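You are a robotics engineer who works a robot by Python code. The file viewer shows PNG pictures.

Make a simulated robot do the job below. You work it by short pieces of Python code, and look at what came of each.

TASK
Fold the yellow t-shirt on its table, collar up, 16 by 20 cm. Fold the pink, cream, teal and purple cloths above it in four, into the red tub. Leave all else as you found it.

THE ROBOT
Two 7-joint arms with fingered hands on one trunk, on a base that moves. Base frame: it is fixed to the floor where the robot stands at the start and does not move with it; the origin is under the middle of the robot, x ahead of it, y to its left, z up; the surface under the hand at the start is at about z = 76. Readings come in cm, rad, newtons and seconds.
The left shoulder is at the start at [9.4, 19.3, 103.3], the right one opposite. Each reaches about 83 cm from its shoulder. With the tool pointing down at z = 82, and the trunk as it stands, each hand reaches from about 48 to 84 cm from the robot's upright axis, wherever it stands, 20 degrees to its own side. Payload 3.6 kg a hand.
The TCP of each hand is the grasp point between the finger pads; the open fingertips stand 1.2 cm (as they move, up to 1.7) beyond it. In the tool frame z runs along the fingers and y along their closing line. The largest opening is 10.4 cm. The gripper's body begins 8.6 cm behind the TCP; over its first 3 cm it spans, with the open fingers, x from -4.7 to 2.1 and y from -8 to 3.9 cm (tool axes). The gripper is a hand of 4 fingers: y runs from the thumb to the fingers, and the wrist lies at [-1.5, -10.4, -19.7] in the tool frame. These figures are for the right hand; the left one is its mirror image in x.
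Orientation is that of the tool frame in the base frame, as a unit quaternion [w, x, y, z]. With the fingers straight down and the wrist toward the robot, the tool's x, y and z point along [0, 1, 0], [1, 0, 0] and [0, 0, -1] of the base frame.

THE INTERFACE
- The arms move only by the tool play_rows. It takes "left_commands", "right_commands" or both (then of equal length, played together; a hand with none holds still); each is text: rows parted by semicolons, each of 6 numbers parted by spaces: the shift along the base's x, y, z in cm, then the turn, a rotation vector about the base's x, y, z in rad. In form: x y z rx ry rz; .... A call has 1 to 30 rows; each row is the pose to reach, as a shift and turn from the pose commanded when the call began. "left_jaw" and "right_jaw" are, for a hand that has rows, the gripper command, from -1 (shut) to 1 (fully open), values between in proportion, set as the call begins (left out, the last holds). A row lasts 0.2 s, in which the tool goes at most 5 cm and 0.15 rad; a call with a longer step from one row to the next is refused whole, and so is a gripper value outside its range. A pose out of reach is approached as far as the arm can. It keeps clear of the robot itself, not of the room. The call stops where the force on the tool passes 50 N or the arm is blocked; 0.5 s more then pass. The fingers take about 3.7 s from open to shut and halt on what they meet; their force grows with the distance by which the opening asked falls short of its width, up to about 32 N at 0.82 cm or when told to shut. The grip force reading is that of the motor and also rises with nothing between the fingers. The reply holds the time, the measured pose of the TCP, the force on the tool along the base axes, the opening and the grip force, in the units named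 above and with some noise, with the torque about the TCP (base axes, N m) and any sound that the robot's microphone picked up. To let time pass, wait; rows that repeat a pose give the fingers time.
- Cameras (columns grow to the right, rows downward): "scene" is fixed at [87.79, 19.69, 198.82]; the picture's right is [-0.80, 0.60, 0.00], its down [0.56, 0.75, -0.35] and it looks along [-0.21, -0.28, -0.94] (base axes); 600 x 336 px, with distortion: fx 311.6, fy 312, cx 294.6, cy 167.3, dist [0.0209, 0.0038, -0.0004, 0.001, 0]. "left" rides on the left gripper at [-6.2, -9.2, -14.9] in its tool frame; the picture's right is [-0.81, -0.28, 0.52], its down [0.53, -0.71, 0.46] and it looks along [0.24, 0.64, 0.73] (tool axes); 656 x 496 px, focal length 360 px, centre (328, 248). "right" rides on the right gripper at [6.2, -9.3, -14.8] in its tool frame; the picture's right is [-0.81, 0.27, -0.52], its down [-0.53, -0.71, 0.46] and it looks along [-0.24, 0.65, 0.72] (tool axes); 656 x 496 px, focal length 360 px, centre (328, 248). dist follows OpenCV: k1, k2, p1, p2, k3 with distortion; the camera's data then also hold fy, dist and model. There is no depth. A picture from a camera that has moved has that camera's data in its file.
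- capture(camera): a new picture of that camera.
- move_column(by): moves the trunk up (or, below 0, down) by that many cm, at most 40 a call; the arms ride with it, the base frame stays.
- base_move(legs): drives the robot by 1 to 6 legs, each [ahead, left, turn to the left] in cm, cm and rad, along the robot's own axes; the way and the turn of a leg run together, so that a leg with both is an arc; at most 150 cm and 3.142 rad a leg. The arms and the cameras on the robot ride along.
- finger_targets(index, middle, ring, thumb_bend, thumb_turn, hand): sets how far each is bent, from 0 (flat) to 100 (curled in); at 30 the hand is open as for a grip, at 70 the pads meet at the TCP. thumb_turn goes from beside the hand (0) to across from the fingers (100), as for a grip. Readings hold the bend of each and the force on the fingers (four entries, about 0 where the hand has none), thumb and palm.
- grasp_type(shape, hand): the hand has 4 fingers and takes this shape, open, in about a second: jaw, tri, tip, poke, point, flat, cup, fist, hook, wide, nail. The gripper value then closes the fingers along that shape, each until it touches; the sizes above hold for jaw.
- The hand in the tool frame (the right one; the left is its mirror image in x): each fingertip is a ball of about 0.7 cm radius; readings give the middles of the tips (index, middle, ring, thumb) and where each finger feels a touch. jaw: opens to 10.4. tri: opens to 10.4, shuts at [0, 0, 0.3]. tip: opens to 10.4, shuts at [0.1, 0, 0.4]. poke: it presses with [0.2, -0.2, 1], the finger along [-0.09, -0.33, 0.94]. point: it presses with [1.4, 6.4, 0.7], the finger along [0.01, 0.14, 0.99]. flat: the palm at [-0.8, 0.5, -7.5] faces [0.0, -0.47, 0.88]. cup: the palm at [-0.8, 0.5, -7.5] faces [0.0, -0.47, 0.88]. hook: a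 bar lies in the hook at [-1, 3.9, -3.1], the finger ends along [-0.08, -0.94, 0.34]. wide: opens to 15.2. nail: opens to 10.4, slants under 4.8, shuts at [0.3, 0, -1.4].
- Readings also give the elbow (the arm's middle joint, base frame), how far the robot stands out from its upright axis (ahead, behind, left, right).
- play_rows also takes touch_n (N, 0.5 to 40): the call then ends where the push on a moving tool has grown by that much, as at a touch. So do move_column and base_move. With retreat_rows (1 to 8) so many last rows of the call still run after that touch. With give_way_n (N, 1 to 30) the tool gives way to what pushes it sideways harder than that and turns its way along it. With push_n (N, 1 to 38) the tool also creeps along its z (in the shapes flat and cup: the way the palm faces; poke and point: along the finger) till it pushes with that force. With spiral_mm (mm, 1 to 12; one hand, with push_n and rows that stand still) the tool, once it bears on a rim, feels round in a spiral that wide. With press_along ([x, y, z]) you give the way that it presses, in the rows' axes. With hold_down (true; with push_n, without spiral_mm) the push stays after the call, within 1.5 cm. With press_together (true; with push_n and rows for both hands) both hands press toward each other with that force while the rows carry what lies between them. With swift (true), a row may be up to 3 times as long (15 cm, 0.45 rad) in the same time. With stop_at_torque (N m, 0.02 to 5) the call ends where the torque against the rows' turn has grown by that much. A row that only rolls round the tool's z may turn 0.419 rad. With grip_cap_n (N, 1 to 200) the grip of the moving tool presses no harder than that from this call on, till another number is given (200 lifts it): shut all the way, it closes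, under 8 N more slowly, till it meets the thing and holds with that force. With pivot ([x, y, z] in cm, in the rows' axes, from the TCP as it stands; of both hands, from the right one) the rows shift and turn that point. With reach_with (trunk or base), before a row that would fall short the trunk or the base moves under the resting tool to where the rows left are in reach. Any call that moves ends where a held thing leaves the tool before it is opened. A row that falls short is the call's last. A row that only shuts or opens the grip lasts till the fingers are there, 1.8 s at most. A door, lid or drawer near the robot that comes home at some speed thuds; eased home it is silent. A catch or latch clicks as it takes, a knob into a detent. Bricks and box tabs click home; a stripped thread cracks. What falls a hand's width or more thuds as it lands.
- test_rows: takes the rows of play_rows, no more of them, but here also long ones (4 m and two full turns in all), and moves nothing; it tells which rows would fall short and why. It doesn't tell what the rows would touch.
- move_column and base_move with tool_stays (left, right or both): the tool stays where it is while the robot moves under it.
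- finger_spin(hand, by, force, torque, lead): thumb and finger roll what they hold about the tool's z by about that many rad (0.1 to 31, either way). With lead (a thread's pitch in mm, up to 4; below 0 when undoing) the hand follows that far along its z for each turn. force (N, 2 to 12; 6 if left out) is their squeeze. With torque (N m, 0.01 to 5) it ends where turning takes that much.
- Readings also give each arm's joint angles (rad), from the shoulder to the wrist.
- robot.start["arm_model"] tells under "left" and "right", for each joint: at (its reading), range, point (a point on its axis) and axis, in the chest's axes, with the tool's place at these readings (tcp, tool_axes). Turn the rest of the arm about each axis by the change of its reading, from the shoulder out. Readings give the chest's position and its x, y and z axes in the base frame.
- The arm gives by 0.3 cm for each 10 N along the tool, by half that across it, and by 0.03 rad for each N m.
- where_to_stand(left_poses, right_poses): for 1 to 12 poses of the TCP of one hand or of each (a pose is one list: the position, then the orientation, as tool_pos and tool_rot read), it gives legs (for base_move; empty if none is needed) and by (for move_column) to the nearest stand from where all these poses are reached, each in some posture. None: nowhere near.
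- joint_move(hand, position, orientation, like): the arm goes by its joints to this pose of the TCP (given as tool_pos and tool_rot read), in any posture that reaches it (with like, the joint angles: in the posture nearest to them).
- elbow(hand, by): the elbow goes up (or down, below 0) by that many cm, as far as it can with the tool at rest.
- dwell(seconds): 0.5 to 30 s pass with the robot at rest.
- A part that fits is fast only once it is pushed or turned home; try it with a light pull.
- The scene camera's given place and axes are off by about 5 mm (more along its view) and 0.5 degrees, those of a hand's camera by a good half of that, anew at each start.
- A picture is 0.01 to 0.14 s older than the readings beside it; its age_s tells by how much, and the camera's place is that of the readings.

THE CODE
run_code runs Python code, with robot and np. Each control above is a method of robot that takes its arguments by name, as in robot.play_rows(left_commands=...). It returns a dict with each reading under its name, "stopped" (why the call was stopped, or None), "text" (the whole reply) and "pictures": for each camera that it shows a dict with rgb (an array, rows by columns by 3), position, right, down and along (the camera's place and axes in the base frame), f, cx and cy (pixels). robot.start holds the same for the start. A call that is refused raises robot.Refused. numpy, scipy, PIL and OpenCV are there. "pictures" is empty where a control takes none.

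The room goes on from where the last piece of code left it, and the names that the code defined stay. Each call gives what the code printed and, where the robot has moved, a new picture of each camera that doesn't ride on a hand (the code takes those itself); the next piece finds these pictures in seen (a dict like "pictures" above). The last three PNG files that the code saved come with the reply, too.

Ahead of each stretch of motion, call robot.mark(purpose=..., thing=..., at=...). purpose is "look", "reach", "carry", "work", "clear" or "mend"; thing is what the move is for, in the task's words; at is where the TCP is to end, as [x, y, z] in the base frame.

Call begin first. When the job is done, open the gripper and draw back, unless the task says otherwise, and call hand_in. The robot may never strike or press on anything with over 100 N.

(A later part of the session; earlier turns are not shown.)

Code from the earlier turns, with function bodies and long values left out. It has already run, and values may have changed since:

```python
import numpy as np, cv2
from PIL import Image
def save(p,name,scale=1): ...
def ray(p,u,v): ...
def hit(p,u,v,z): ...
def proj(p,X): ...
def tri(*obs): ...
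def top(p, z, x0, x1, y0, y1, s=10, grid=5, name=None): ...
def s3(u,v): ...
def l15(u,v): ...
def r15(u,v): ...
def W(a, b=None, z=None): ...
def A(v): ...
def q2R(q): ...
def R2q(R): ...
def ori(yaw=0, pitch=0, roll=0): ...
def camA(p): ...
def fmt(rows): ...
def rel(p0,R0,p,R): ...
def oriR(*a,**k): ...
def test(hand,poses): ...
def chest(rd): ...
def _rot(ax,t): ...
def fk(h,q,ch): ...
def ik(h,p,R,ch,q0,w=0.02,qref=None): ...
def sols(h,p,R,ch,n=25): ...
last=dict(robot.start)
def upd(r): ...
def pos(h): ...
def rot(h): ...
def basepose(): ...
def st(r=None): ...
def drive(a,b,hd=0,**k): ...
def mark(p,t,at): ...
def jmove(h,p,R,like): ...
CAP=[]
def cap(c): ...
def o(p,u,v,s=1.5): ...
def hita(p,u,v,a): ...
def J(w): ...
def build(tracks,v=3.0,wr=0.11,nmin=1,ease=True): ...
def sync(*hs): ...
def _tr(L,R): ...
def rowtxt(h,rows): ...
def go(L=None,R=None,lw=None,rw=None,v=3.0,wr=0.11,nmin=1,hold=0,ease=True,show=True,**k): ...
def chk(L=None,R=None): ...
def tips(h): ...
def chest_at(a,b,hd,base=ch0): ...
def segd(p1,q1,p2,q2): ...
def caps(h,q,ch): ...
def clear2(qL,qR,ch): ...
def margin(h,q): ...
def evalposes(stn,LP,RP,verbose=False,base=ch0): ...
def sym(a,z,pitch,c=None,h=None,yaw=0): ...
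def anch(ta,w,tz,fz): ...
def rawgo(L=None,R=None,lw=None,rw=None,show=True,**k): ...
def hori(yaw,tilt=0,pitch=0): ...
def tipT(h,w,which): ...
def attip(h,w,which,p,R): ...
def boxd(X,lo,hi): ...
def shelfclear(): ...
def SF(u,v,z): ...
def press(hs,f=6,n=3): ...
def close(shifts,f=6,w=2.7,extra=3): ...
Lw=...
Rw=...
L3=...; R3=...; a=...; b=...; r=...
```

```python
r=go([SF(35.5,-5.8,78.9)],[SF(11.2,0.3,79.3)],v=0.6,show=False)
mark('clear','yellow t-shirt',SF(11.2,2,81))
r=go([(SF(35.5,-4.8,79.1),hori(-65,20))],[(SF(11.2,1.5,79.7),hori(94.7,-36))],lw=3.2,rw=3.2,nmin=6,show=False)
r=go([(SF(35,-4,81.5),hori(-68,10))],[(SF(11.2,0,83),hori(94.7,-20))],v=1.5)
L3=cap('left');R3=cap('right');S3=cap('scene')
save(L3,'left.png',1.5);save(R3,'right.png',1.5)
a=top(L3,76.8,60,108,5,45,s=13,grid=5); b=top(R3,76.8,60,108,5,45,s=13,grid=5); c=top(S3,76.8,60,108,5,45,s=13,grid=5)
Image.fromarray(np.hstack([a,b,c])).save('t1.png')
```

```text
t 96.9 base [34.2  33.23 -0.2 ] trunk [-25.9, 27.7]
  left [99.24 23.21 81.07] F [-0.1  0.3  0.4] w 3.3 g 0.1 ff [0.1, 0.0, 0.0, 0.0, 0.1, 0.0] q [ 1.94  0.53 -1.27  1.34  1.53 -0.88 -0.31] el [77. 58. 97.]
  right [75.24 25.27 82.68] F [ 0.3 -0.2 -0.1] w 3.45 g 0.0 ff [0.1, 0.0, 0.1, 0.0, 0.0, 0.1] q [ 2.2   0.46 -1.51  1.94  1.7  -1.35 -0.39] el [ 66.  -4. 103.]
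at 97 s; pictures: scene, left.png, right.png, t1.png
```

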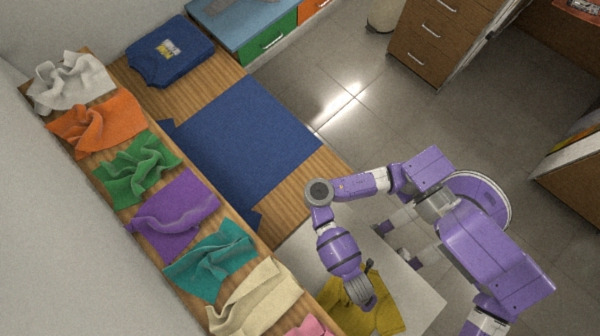

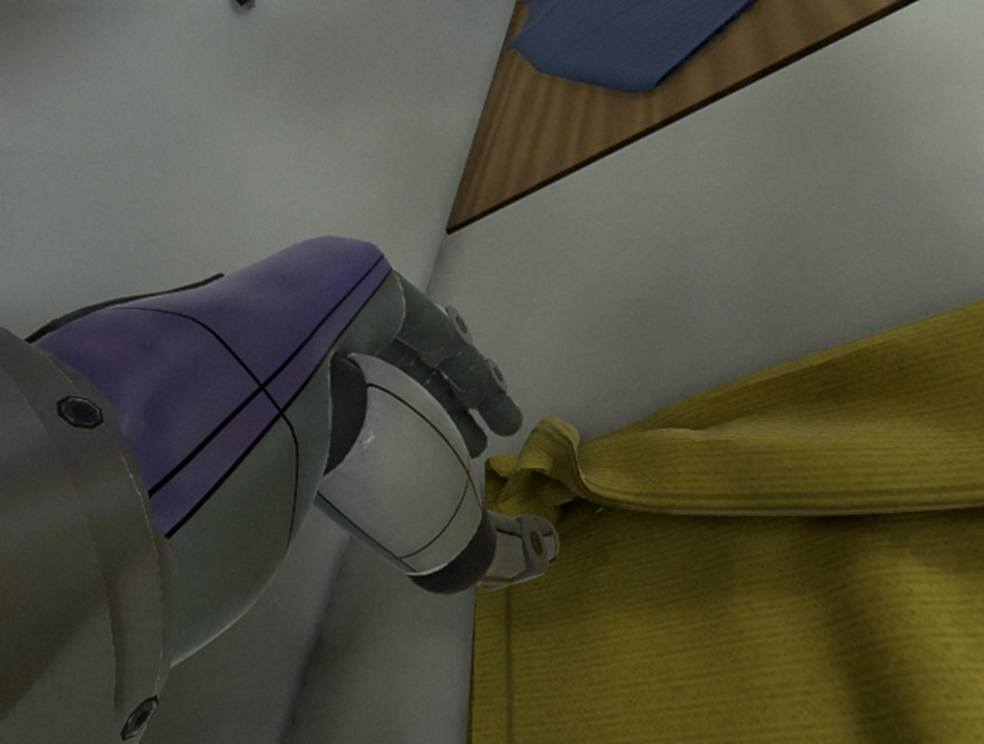

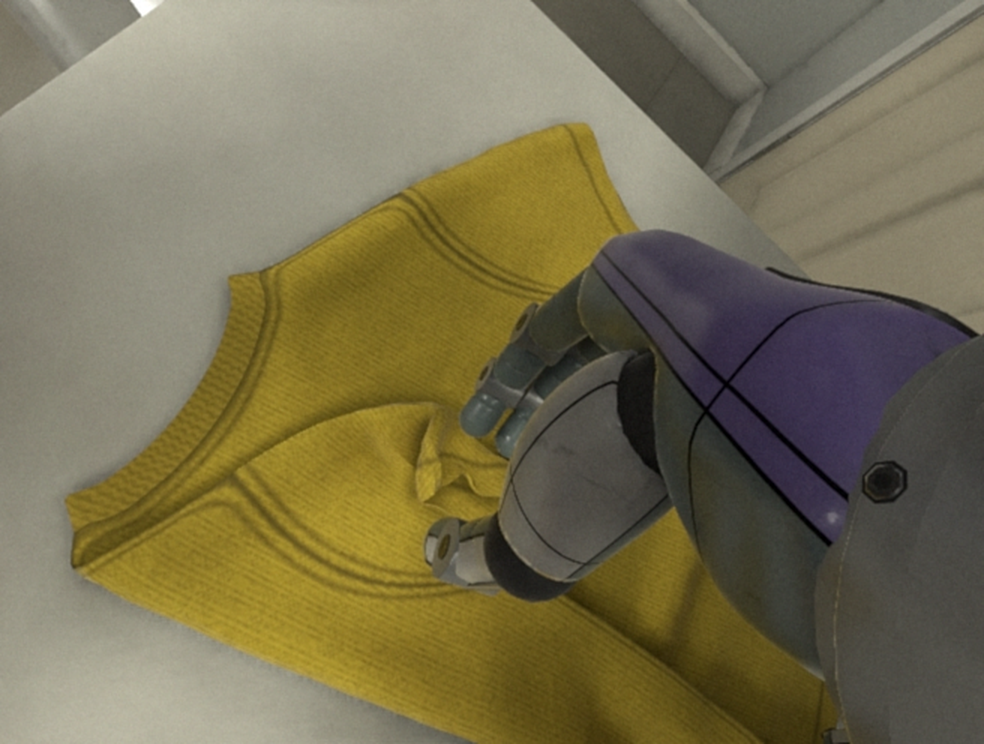

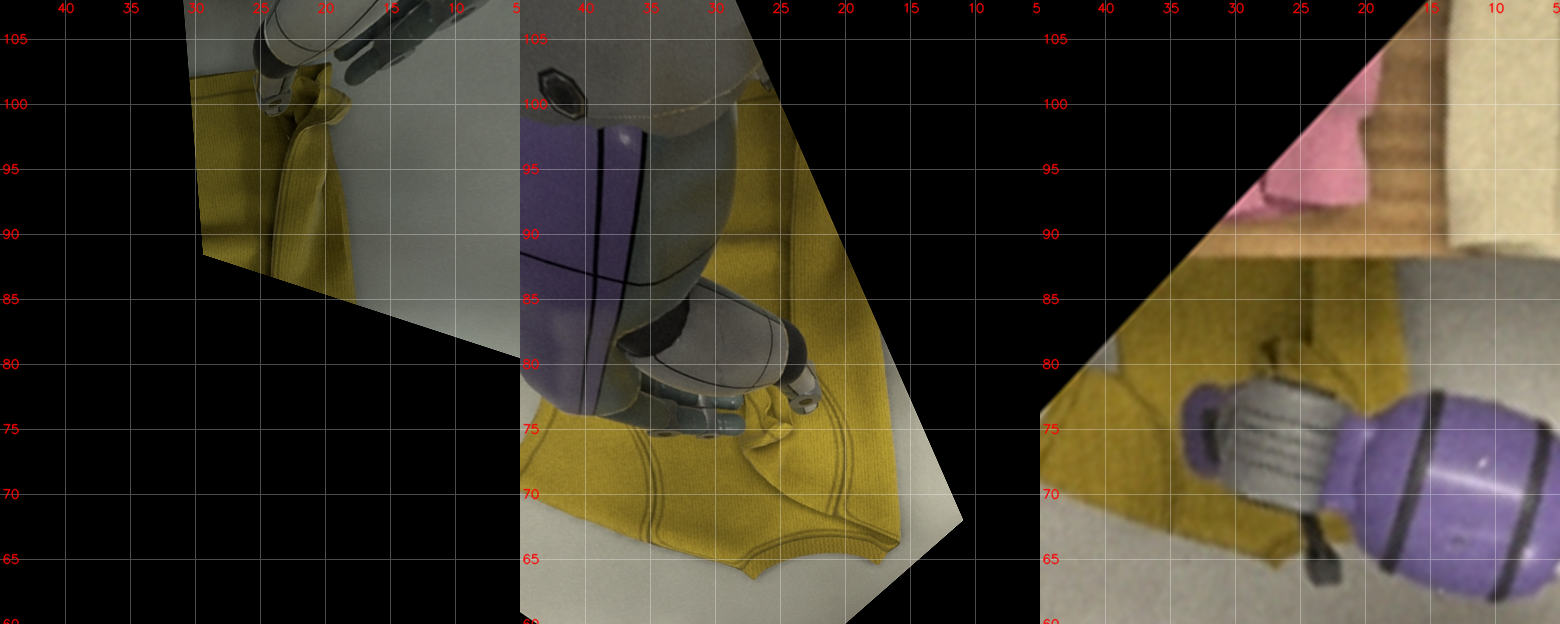

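```python
def zoom(p,u0,v0,u1,v1,name,s=5,gain=None):
    im=p['rgb'][v0:v1,u0:u1].astype(float)
    if gain is None: gain=min(3,235/np.percentile(im,99.5))
    im=Image.fromarray(np.clip(im*gain,0,255).astype(np.uint8)).resize(((u1-u0)*s,(v1-v0)*s),Image.LANCZOS)
    a=np.array(im)
    for u in range(int(np.ceil(u0/20))*20,u1,20): cv2.putText(a,str(u),(int((u-u0+.5)*s)-12,12),0,0.4,(255,0,0),1,cv2.LINE_AA); cv2.line(a,(int((u-u0+.5)*s),14),(int((u-u0+.5)*s),22),(255,0,0),1)
    for v in range(int(np.ceil(v0/20))*20,v1,20): cv2.putText(a,str(v),(0,int((v-v0+.5)*s)+4),0,0.4,(255,0,0),1,cv2.LINE_AA); cv2.line(a,(28,int((v-v0+.5)*s)),(36,int((v-v0+.5)*s)),(255,0,0),1)
    if name: Image.fromarray(a).save(name)
    return a
_=zoom(L3,290,230,500,390,'t1.png')
_=zoom(R3,200,220,410,420,'t2.png')
```

```text
at 97 s; pictures: t1.png, t2.png
```

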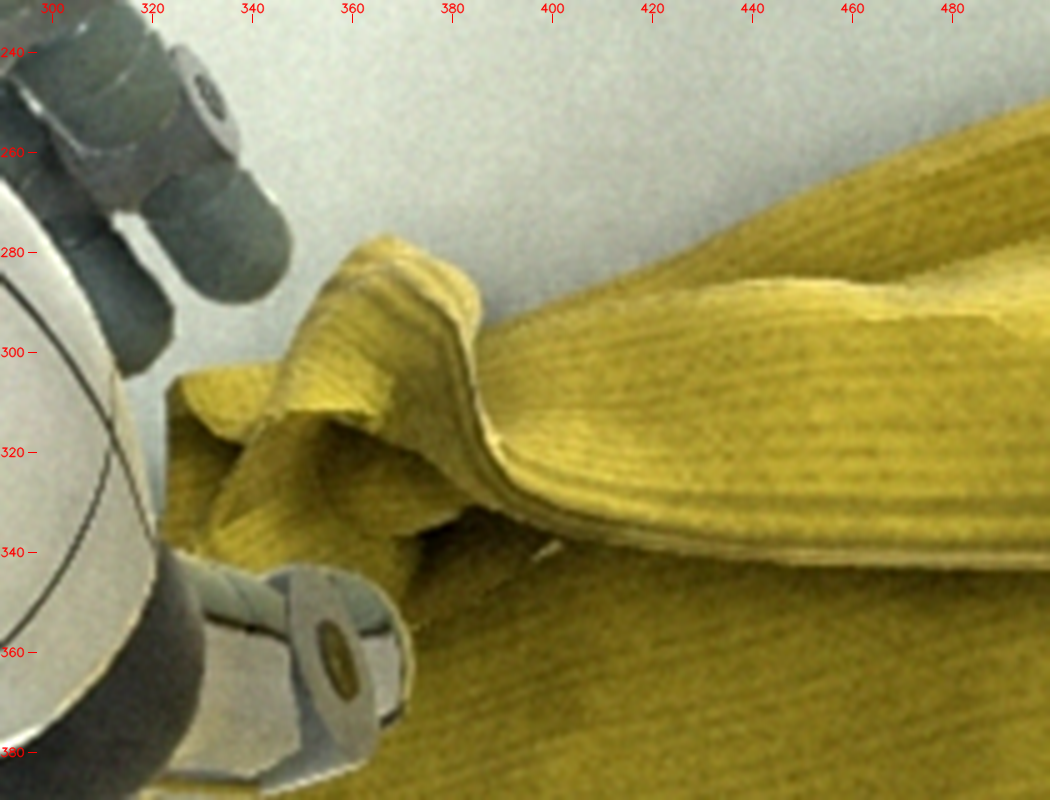

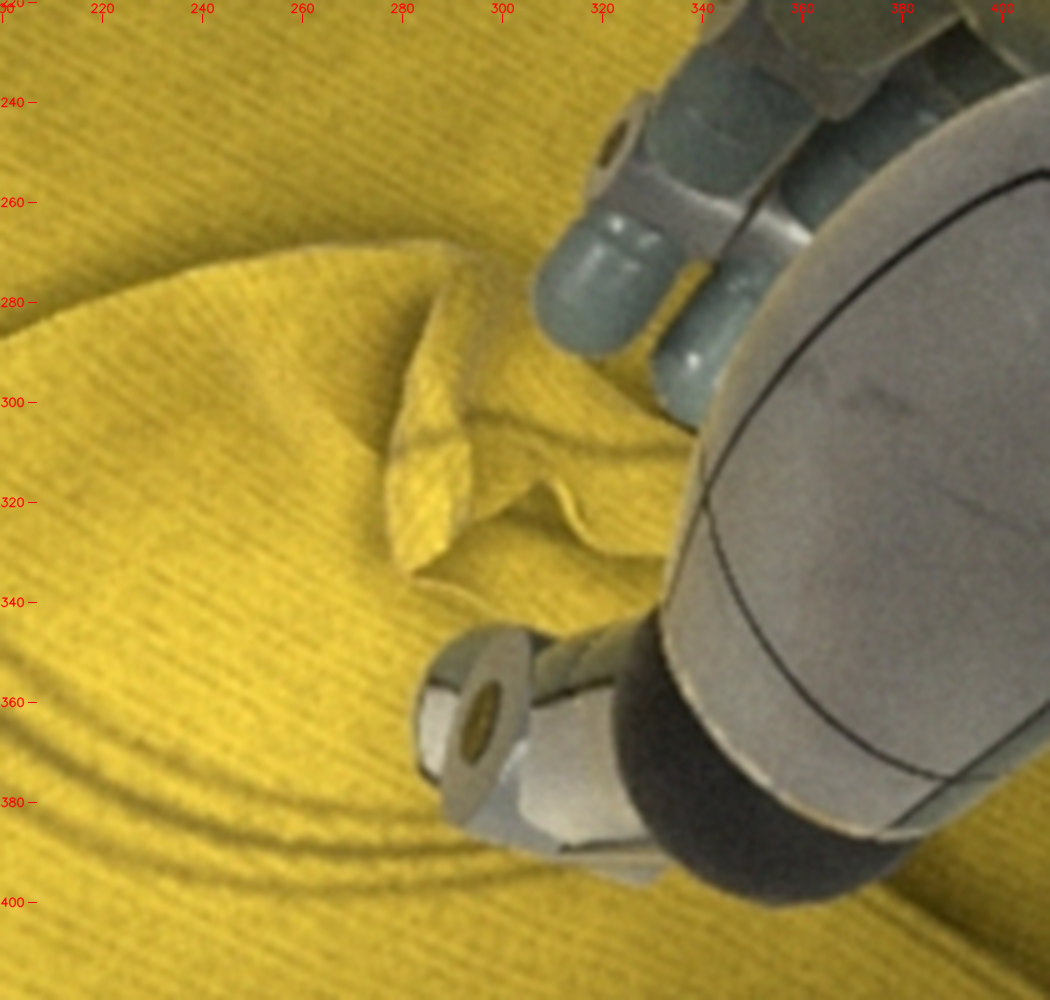

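```python
RL=hori(-70,-15); RR=hori(94.7,-15)
Lw=[attip('left',3.2,'mid',p,RL) for p in ([99.9,18.6,79.9],[99.9,18.4,78.1],[99.9,22.5,77.75],[99.8,27.5,77.6])]
Rw=[attip('right',3.2,'mid',p,RR) for p in ([75.8,22.2,80.5],[75.8,22,77.95],[75.4,26.5,77.7],[74.8,32,77.6])]
r=chk(Lw,Rw)
if 'every row' in r['text']:
    mark('work','yellow t-shirt: smooth the folded side',Rw[-1][0])
    r=go(Lw[:2],Rw[:2],v=1.6,wr=0.1,show=False); shelfclear()
    r=go(Lw[2:],Rw[2:],v=0.9,wr=0.1)
    L3=cap('left');R3=cap('right');S3=cap('scene')
    save(L3,'left.png',1.5);save(R3,'right.png',1.5)
    a=top(L3,76.8,60,108,5,45,s=13,grid=5); b=top(R3,76.8,60,108,5,45,s=13,grid=5); c=top(S3,76.8,60,108,5,45,s=13,grid=5)
    Image.fromarray(np.hstack([a,b,c])).save('t1.png')
```

```text
every row is in reach
shelf clearance {'left': 1.9, 'right': 7.4} arms 8.3
t 102.2 base [34.2  33.22 -0.2 ] trunk [-25.9, 27.7]
  left [98.03 29.08 78.21] F [ 0.7 -0.4  0. ] w 3.3 g 0.0 ff [0.1, 0.0, 0.0, 0.1, 0.0, 0.1] q [ 2.06  0.44 -1.41  1.16  1.53 -1.24 -0.33] el [78. 55. 99.]
  right [73.87 29.89 78.32] F [-0.  -0.3  0.1] w 3.43 g 0.1 ff [0.0, 0.0, 0.1, 0.0, 0.1, 0.1] q [ 2.09  0.39 -1.54  1.95  1.58 -1.23 -0.31] el [ 67.  -2. 100.]
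at 102 s; pictures: scene, left.png, right.png, t1.png
```

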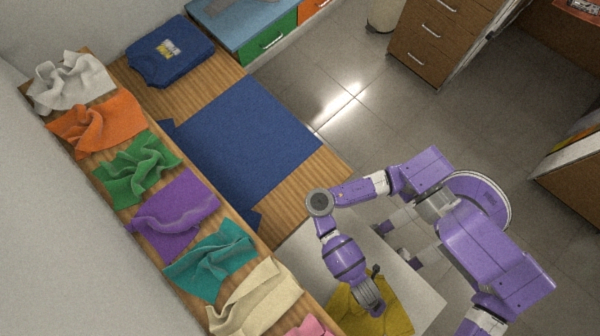

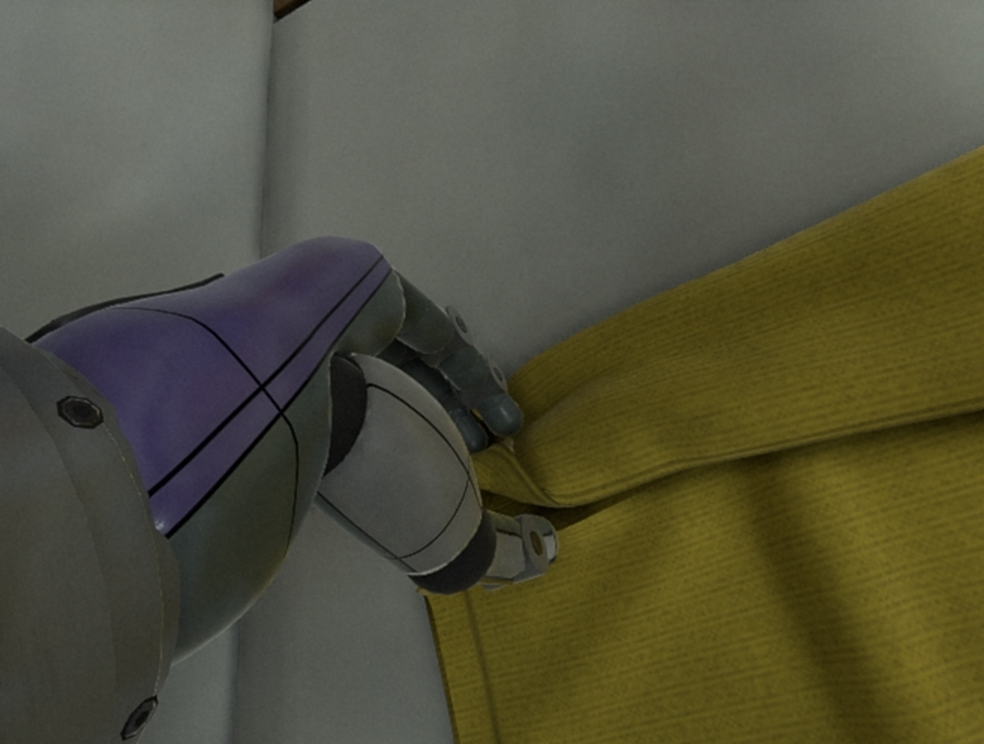

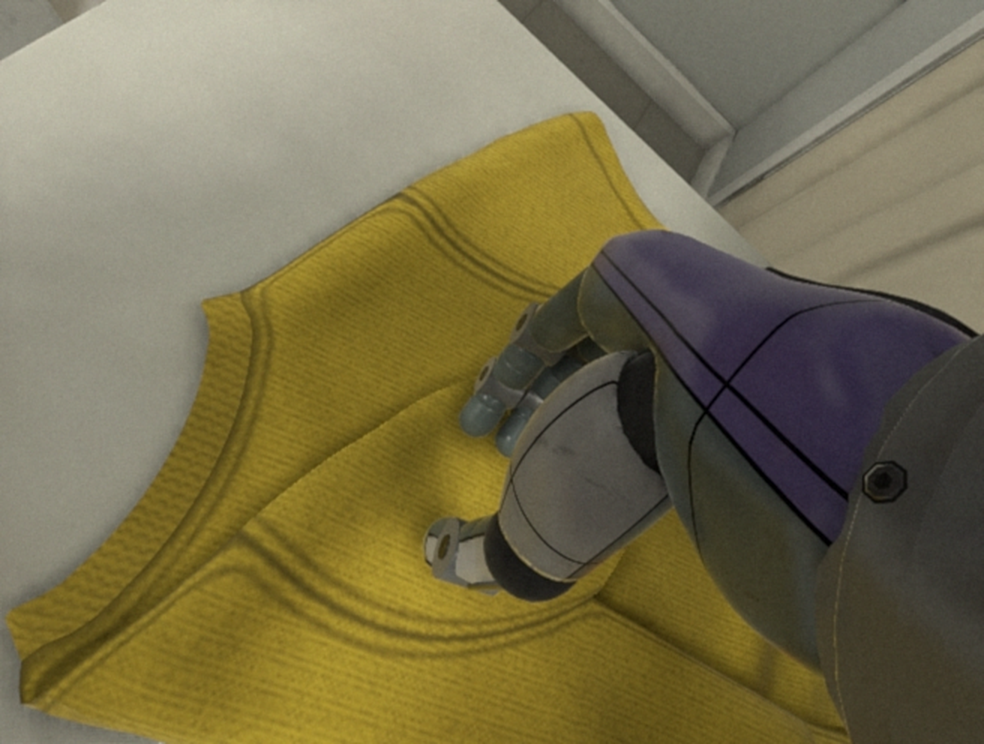

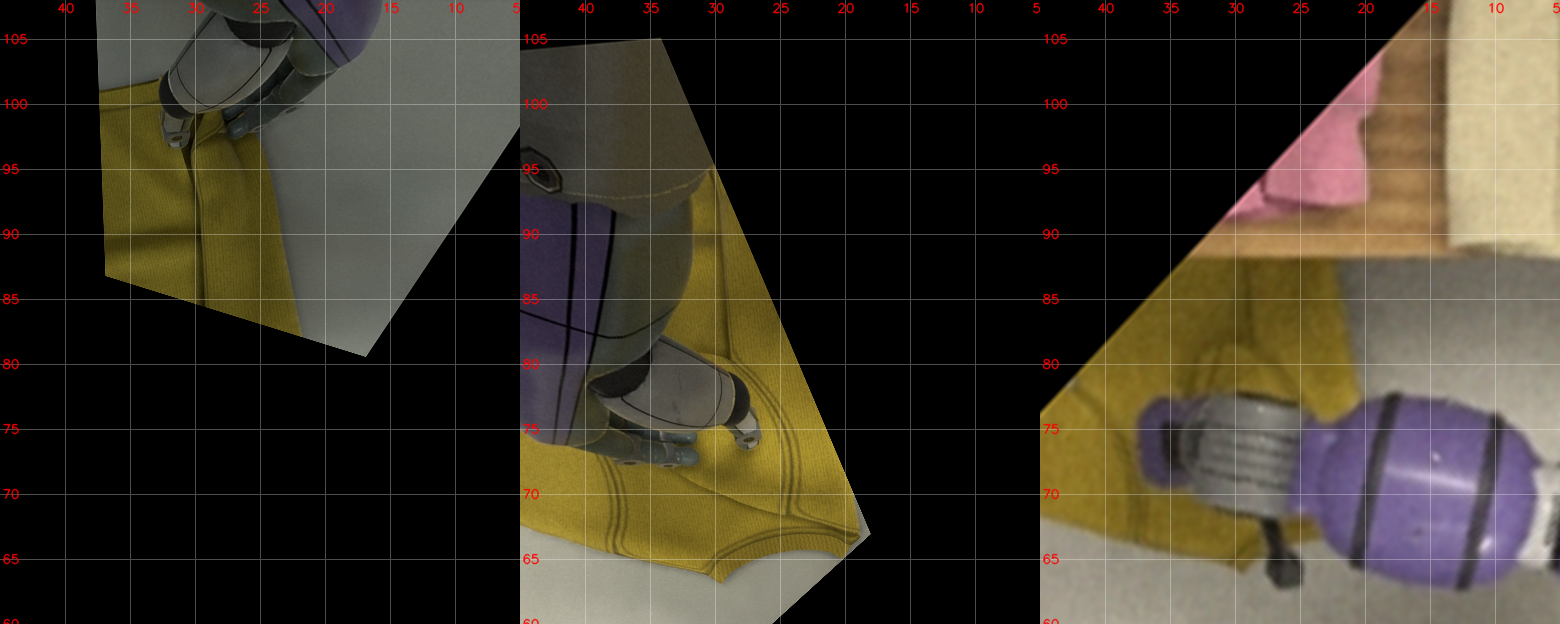

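```python
Lw=[([97.5,30.5,80.6],hori(-70,-5)),([96,38,81.6],hori(-70,8))]
Rw=[([73.5,30.5,81.5],hori(94.7,-10)),([71,40,85],hori(96,0))]
r=chk(Lw,Rw)
if 'every row' in r['text']:
    mark('reach','yellow t-shirt: left hem corner and left cuff',Lw[-1][0])
    r=go(Lw,Rw,lw=3.8,rw=3.8,v=2,wr=0.1); shelfclear()
    L3=cap('left');R3=cap('right');S3=cap('scene')
    save(L3,'left.png',1.5);save(R3,'right.png',1.5)
    a=top(L3,76.5,60,108,13,55,s=12,grid=5); b=top(R3,76.5,60,108,13,55,s=12,grid=5); c=top(S3,76.5,60,108,13,55,s=12,grid=5)
    Image.fromarray(np.hstack([a,b,c])).save('t1.png')
```

```text
every row is in reach
t 104.4 base [34.2  33.23 -0.2 ] trunk [-25.9, 27.7]
  left [95.95 38.08 81.23] F [-0.2 -0.2  0.1] w 3.78 g 0.1 ff [0.1, 0.0, 0.0, 0.1, 0.0, 0.1] q [ 1.87  0.94 -1.22  1.6   1.74 -0.95 -0.51] el [71. 70. 97.]
  right [70.96 40.02 84.76] F [-0.  -0.2  0.2] w 3.9 g 0.0 ff [0.0, 0.0, 0.0, 0.0, 0.0, 0.1] q [ 2.09  0.26 -1.42  1.96  1.63 -1.09 -0.19] el [ 69.   1. 100.]
shelf clearance {'left': 3.1, 'right': 8.5} arms 9.6
at 104 s; pictures: scene, left.png, right.png, t1.png
```

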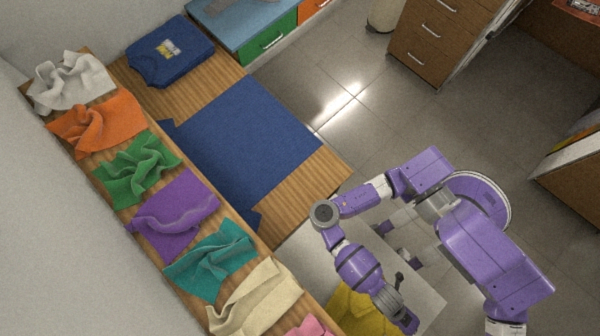

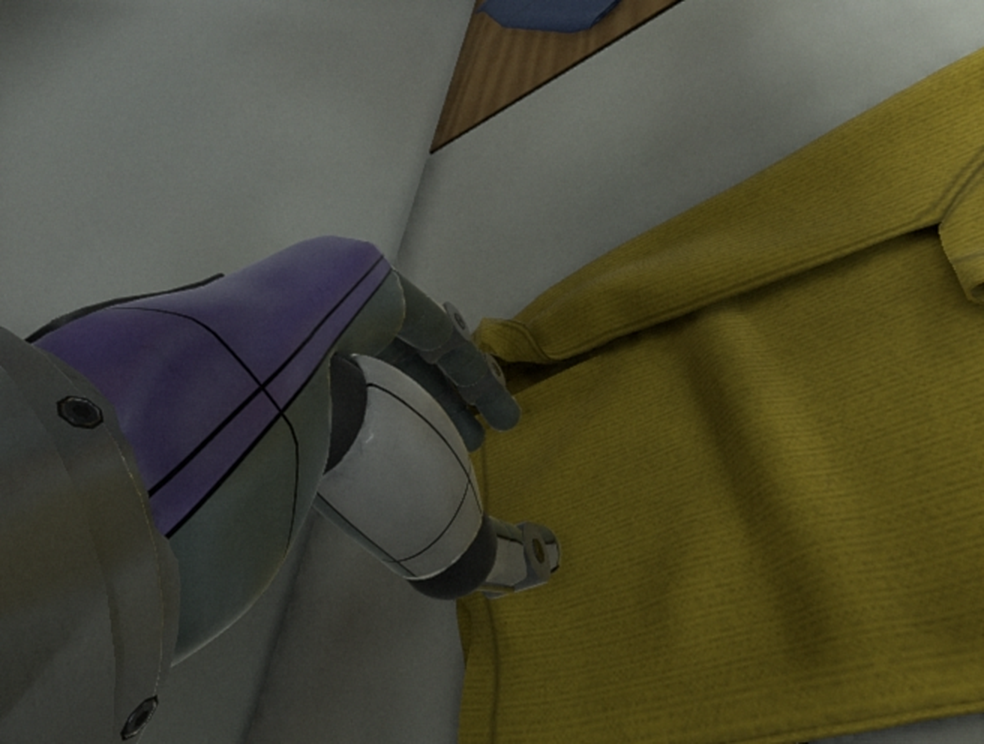

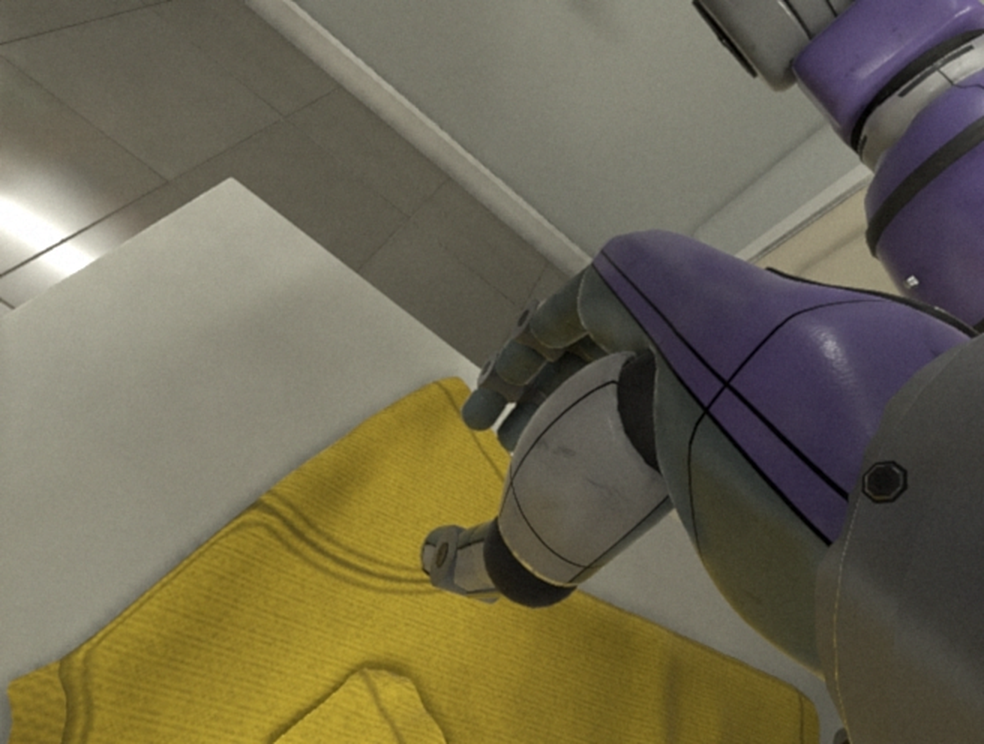

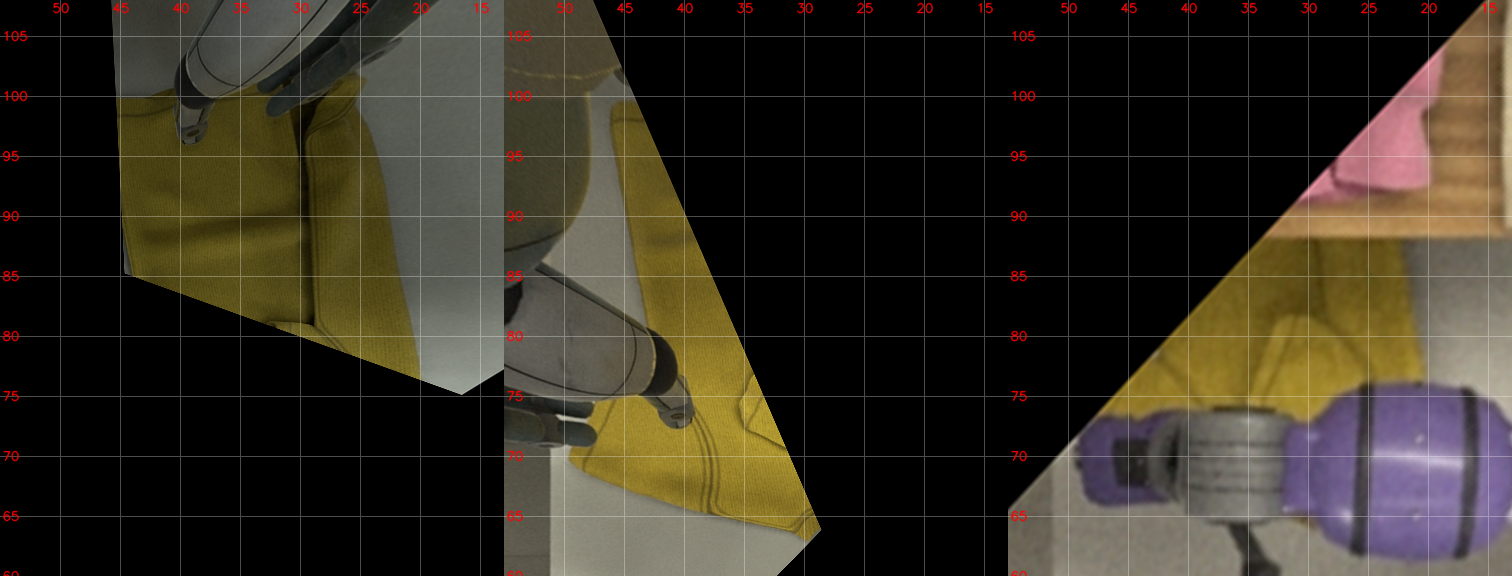

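```python
print([(i,c,t) for i,(c,t,p) in enumerate(CAP)][:14])
def hitb(p,u,v,b):
    o_,d=ray(p,u,v); return o_+d*(b-o_[1])/d[1]
Lh=CAP[7][2]; Rh=CAP[8][2]
_=zoom(Lh,500,0,640,110,'t1.png',6); _=zoom(Rh,50,0,190,130,'t2.png',6)
print(hitb(*o(Lh,873,45),-4.8).round(1),hitb(*o(Lh,843,98),-4.8).round(1),hitb(*o(Rh,191,99),48.1).round(1),hitb(*o(Rh,207,150),48.1).round(1))
print('shelf front underside',hita(*o(Rh,150,68),88.3).round(1),hita(*o(Rh,88,24),88.3).round(1),hita(*o(Rh,93,8),88.3).round(1))
```

```text
[(0, 'left', 3.0), (1, 'right', 3.0), (2, 'scene', 3.0), (3, 'left', 11.5), (4, 'right', 11.5), (5, 'left', 19.4), (6, 'right', 19.4), (7, 'left', 24.1), (8, 'right', 24.1), (9, 'scene', 24.1), (10, 'left', 33.7), (11, 'right', 33.7), (12, 'scene', 33.7), (13, 'left', 44.5)]
[101.5  -4.8 104.9] [110.5  -4.8  99. ] [100.8  48.1 105.6] [110.3  48.1  98.7]
shelf front underside [ 88.3  46.6 109.2] [ 88.3  52.1 109.3] [ 88.3  52.1 110.7]
at 104 s; pictures: t1.png, t2.png
```

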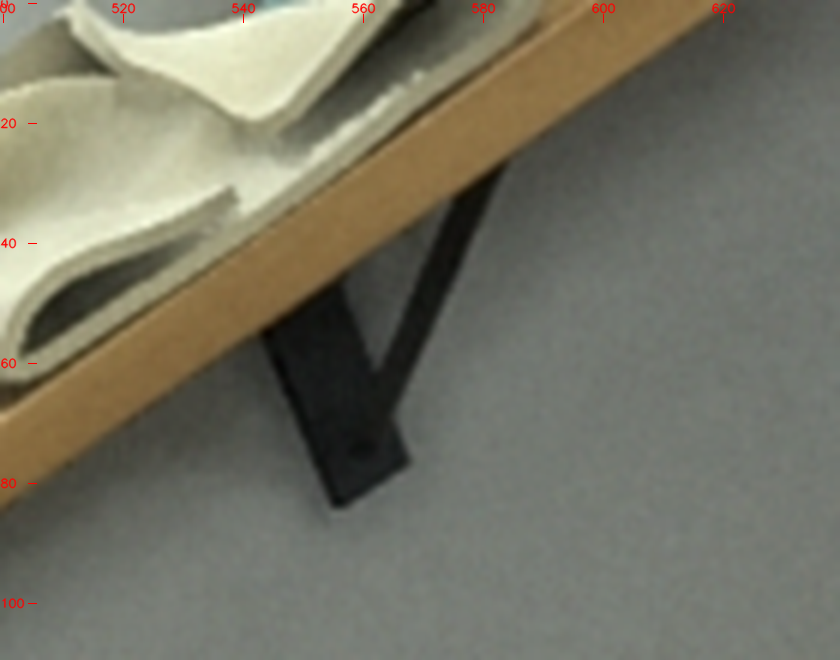

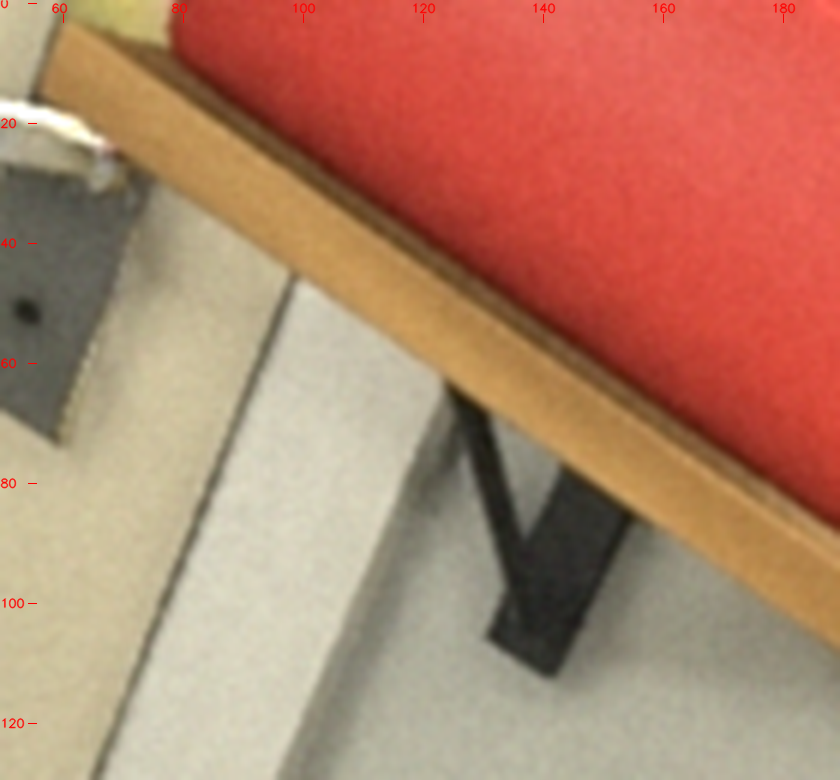

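```python
SO=np.array([63.9,25.1]); SA=np.radians(9.5)
Lw=[([97.2,42.5,79.6],hori(-77,3)),([97.9,43.3,78.2],hori(-80,0)),([97.9,43.3,77.4],hori(-80,0))]
Rw=[([70.6,45,81],hori(78,0)),([70.5,45.9,78.4],hori(72,0)),([70.5,45.9,77.4],hori(72,0))]
r=chk(Lw,Rw)
if 'every row' in r['text']:
    r=go(Lw,Rw,lw=3.4,v=1.6,wr=0.09); shelfclear()
    r=press(['left','right'],7); st()
    r=close({'left':1.2,'right':-1.3},f=7,w=3.8)
    print(last['left_fingertips'],last['right_fingertips'])
    L3=cap('left');R3=cap('right')
    save(L3,'left.png',1.5);save(R3,'right.png',1.5)
```

```text
every row is in reach
t 106.7 base [34.2  33.22 -0.2 ] trunk [-25.9, 27.7]
  left [97.88 43.24 77.31] F [-1.1 -0.3  4.2] w 3.58 g 0.0 ff [0.0, 0.0, 0.0, 0.1, 0.1, 0.1] q [ 1.86  0.86 -1.21  1.31  1.82 -1.17 -0.89] el [72. 68. 97.]
  right [70.46 45.98 77.31] F [ 0.3 -1.   5. ] w 3.95 g 0.1 ff [0.0, 0.0, 0.0, 0.0, 0.1, 0.0] q [ 1.99  0.09 -1.6   1.98  1.05 -1.02  0.52] el [69.  7. 97.]
shelf clearance {'left': 5.5, 'right': 15.6} arms 12.8
t 107.8 base [34.2  33.22 -0.2 ] trunk [-25.9, 27.7]
  left [97.88 43.19 77.34] F [-1.6  0.2  7. ] w 3.39 g 0.1 ff [0.0, 0.1, 0.0, 0.0, 0.1, 0.0] q [ 1.86  0.86 -1.2   1.3   1.82 -1.17 -0.9 ] el [72. 68. 97.]
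  right [70.41 46.01 77.33] F [ 0.1 -1.2  6.2] w 3.89 g 0.0 ff [0.1, 0.0, 0.1, 0.1, 0.1, 0.0] q [ 1.99  0.09 -1.6   1.98  1.05 -1.02  0.52] el [69.  7. 97.]
t 110.4 base [34.2  33.22 -0.2 ] trunk [-25.9, 27.7]
  left [98.11 42.12 77.36] F [-0.2  1.5  7. ] w 0.0 g 32.1 ff [0.0, 0.0, 0.0, 0.0, 0.0, 0.0] q [ 1.87  0.83 -1.21  1.3   1.8  -1.17 -0.87] el [73. 67. 97.]
  right [70.07 44.73 77.4 ] F [ 1.4 -0.7  6. ] w 0.0 g 31.7 ff [0.1, 0.0, 0.0, 0.1, 0.0, 0.0] q [ 1.99  0.13 -1.6   2.03  1.05 -1.03  0.52] el [69.  5. 96.]
[[-0.63, 0.25, 0.38], [1.02, 0.12, 0.39], [2.84, 0.03, 0.13], [-0.11, -0.9, 0.4]] [[0.7, 0.38, 0.51], [-0.76, 0.4, 0.38], [-2.81, 0.0, 0.08], [0.07, -0.89, 0.34]]
at 111 s; pictures: scene, left.png, right.png
```

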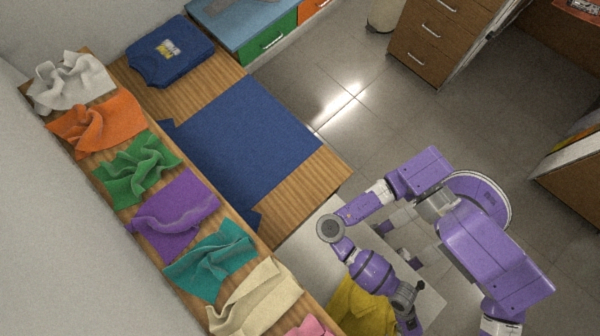

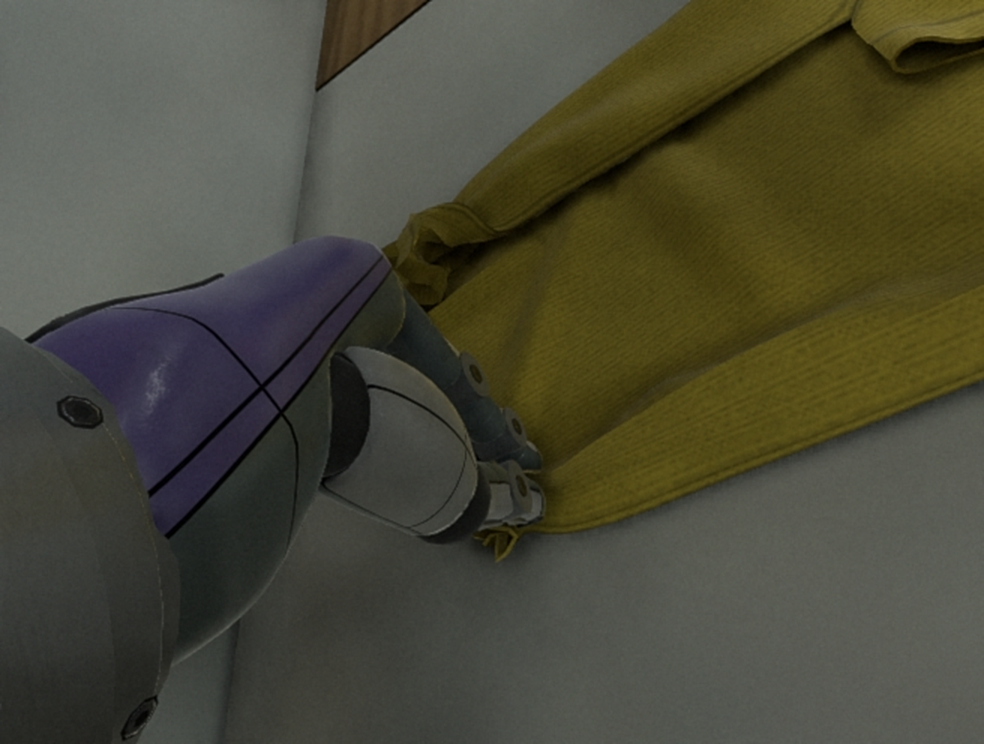

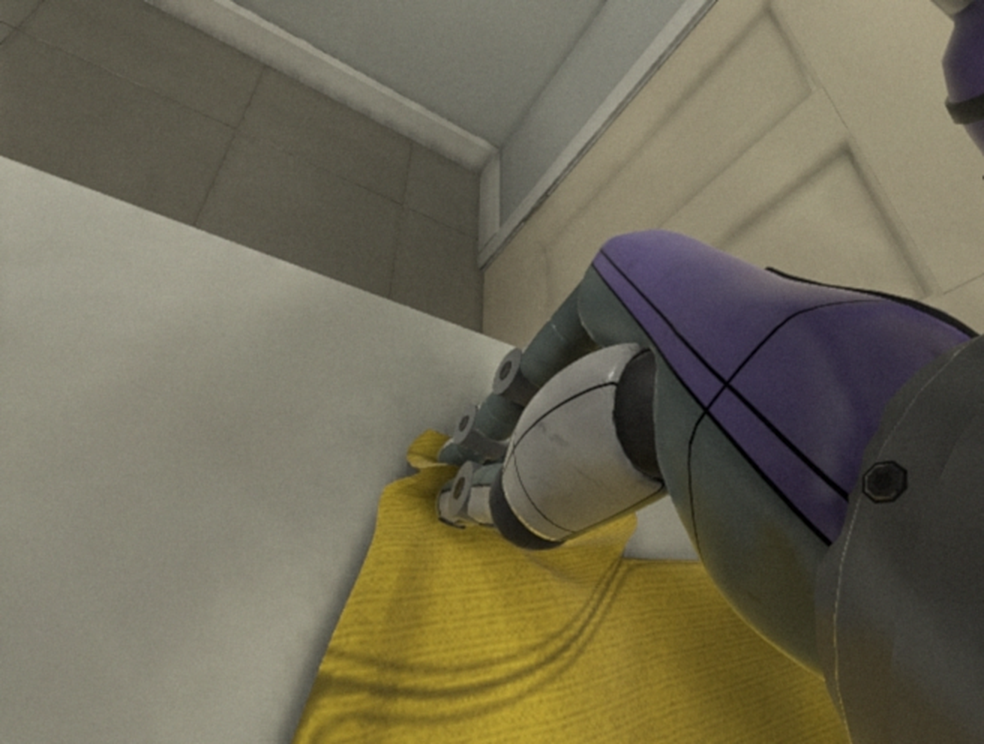

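```python
mark('work','yellow t-shirt: fold the left side in',SF(9,0.2,79.8))
Lw=[(SF(36.7,10.8,78.9),hori(-80,-5,8)),(SF(36.9,9.3,79.5),hori(-80,-18,10)),(SF(36.9,7.6,79.4),hori(-80,-32,10)),(SF(36.8,6.3,78.9),hori(-80,-44,8))]
Rw=[(SF(9.1,16,81.7),hori(78,4)),(SF(9,9.3,84),hori(92,12)),(SF(9,3.6,82.7),hori(103,20)),(SF(9,0.3,79.9),hori(108,27))]
r=chk(Lw,Rw)
if 'every row' in r['text']:
    r=go(Lw,Rw,v=1.6,wr=0.08); shelfclear()
    L3=cap('left');R3=cap('right');S3=cap('scene')
    save(L3,'left.png',1.5);save(R3,'right.png',1.5)
    a=top(L3,76.8,60,108,13,55,s=12,grid=5); b=top(R3,76.8,60,108,13,55,s=12,grid=5); c=top(S3,76.8,60,108,13,55,s=12,grid=5)
    Image.fromarray(np.hstack([a,b,c])).save('t1.png')
```

```text
every row is in reach
t 114.8 base [34.2  33.23 -0.2 ] trunk [-25.9, 27.7]
  left [99.08 37.36 78.53] F [0.3 0.4 0.1] w 0.0 g 31.5 ff [0.1, 0.1, 0.0, 0.0, 0.0, 0.0] q [ 2.12  0.34 -1.51  1.03  1.32 -1.58 -0.5 ] el [ 78.  52. 101.]
  right [72.67 26.82 79.6 ] F [0.8 0.  0.1] w 0.0 g 32.0 ff [0.0, 0.0, 0.1, 0.0, 0.0, 0.1] q [ 1.68  0.7  -1.23  1.81  2.21 -1.15 -1.24] el [ 58. -10.  91.]
shelf clearance {'left': 2.0, 'right': 11.7} arms 14.1
at 115 s; pictures: scene, left.png, right.png, t1.png
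```

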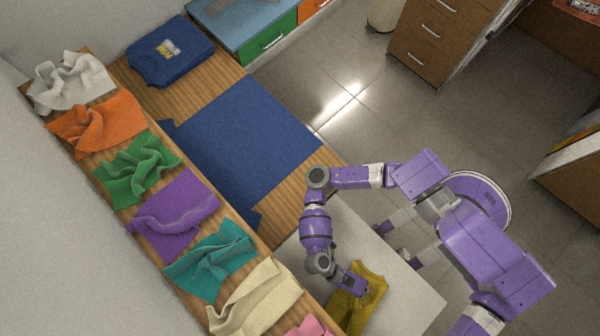

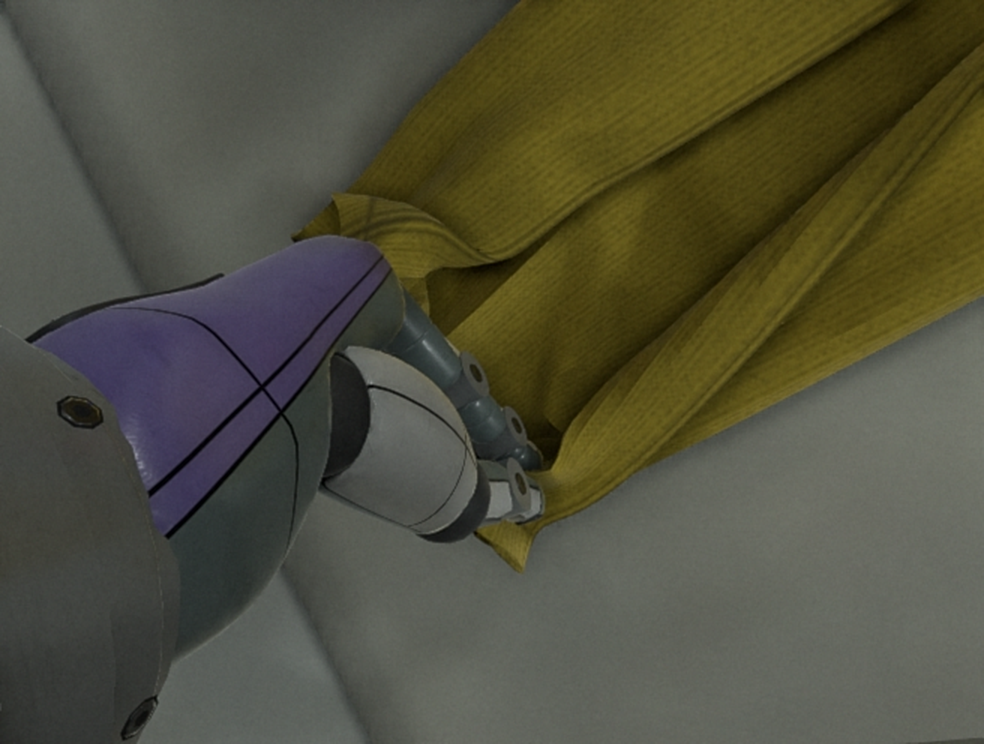

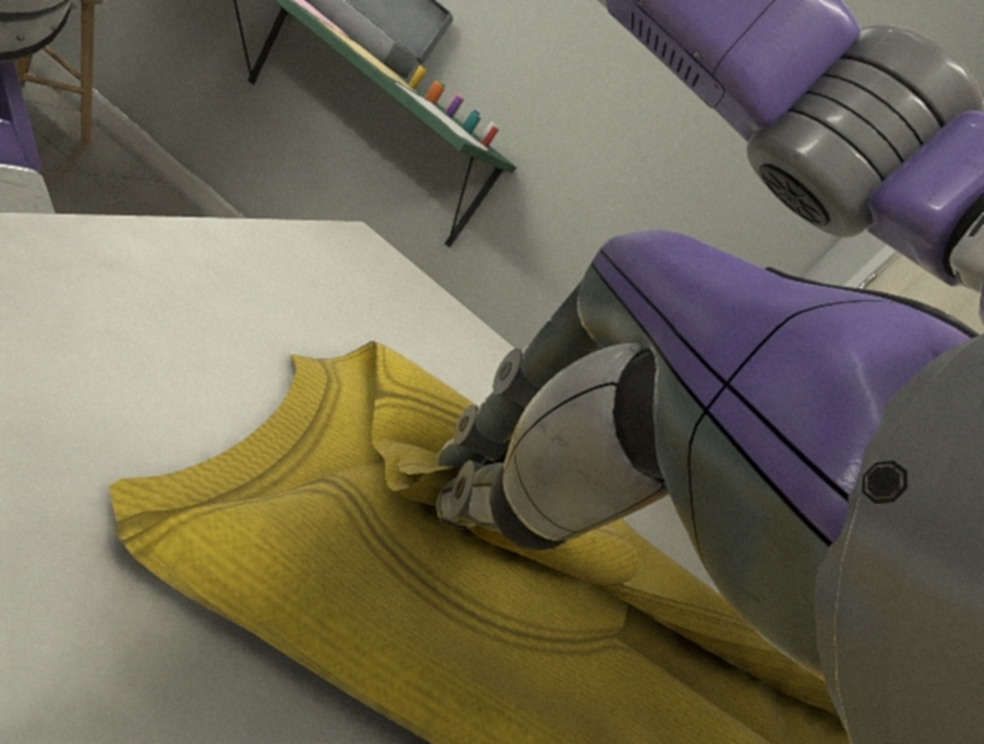

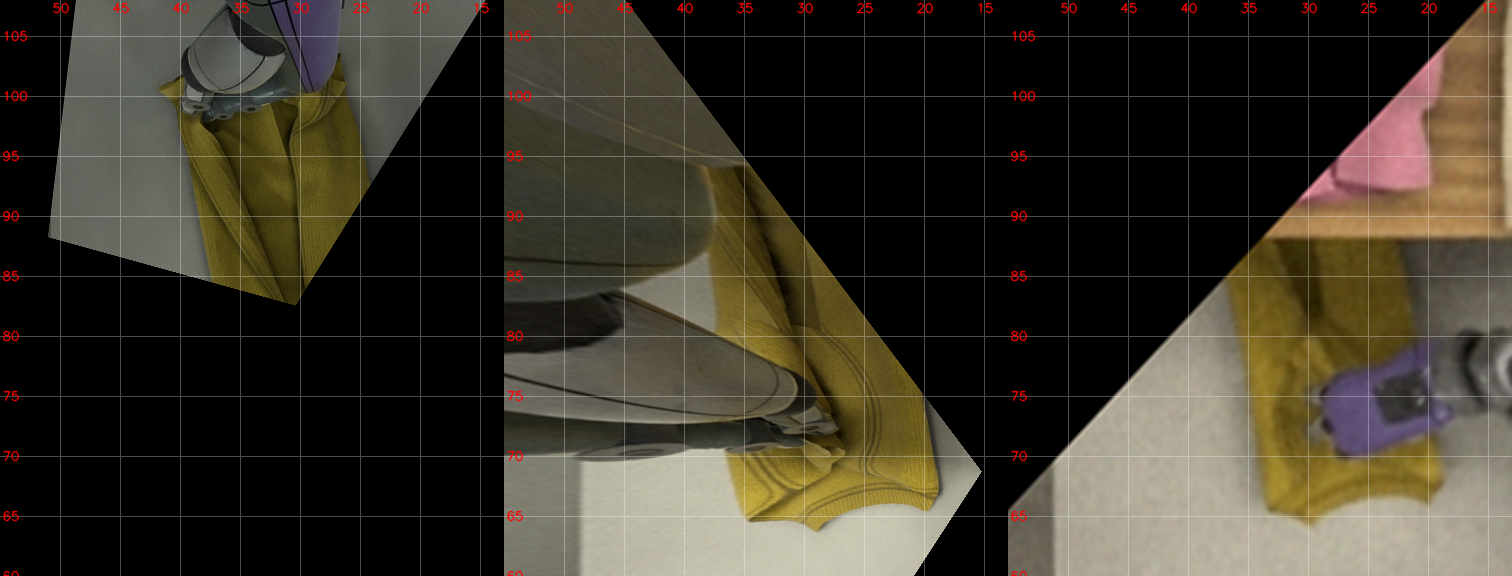

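```python
mark('mend','yellow t-shirt: lay the left fold wider',SF(9,3,79.9))
Lw=[(SF(36.8,8.8,79.6),hori(-80,-25,10)),(SF(36.7,11.0,78.7),hori(-80,-5,8))]
Rw=[(SF(9,9,84.3),hori(95,14)),(SF(9.2,17.4,80.6),hori(82,3))]
r=go(Lw,Rw,v=2.2,wr=0.11,show=False)
Lw=[(SF(36.8,10.0,79.2),hori(-80,-22,10)),(SF(36.8,8.6,78.8),hori(-80,-42,8))]
Rw=[(SF(9,10.5,82.7),hori(94,13)),(SF(9,3.0,80),hori(106,26))]
r=go(Lw,Rw,v=1.8,wr=0.09); shelfclear()
L3=cap('left');R3=cap('right');S3=cap('scene')
save(L3,'left.png',1.5);save(R3,'right.png',1.5)
a=top(L3,77,60,108,13,55,s=16,grid=5); c=top(S3,77,60,108,13,55,s=16,grid=5)
Image.fromarray(np.hstack([a,c])).save('t1.png')
```

```text
t 120.8 base [34.2  33.23 -0.2 ] trunk [-25.9, 27.7]
  left [98.72 39.71 78.43] F [0.4 0.1 0.8] w 0.0 g 32.7 ff [0.0, 0.0, 0.0, 0.1, 0.1, 0.1] q [ 2.12  0.44 -1.51  1.14  1.35 -1.55 -0.5 ] el [ 78.  55. 101.]
  right [72.22 29.5  79.71] F [0.  0.3 0.6] w 0.0 g 32.1 ff [0.1, 0.0, 0.1, 0.0, 0.0, 0.0] q [ 1.72  0.67 -1.28  1.87  2.15 -1.04 -1.15] el [59. -9. 92.]
shelf clearance {'left': 1.9, 'right': 11.8} arms 14.4
at 122 s; pictures: scene, left.png, right.png, t1.png
```

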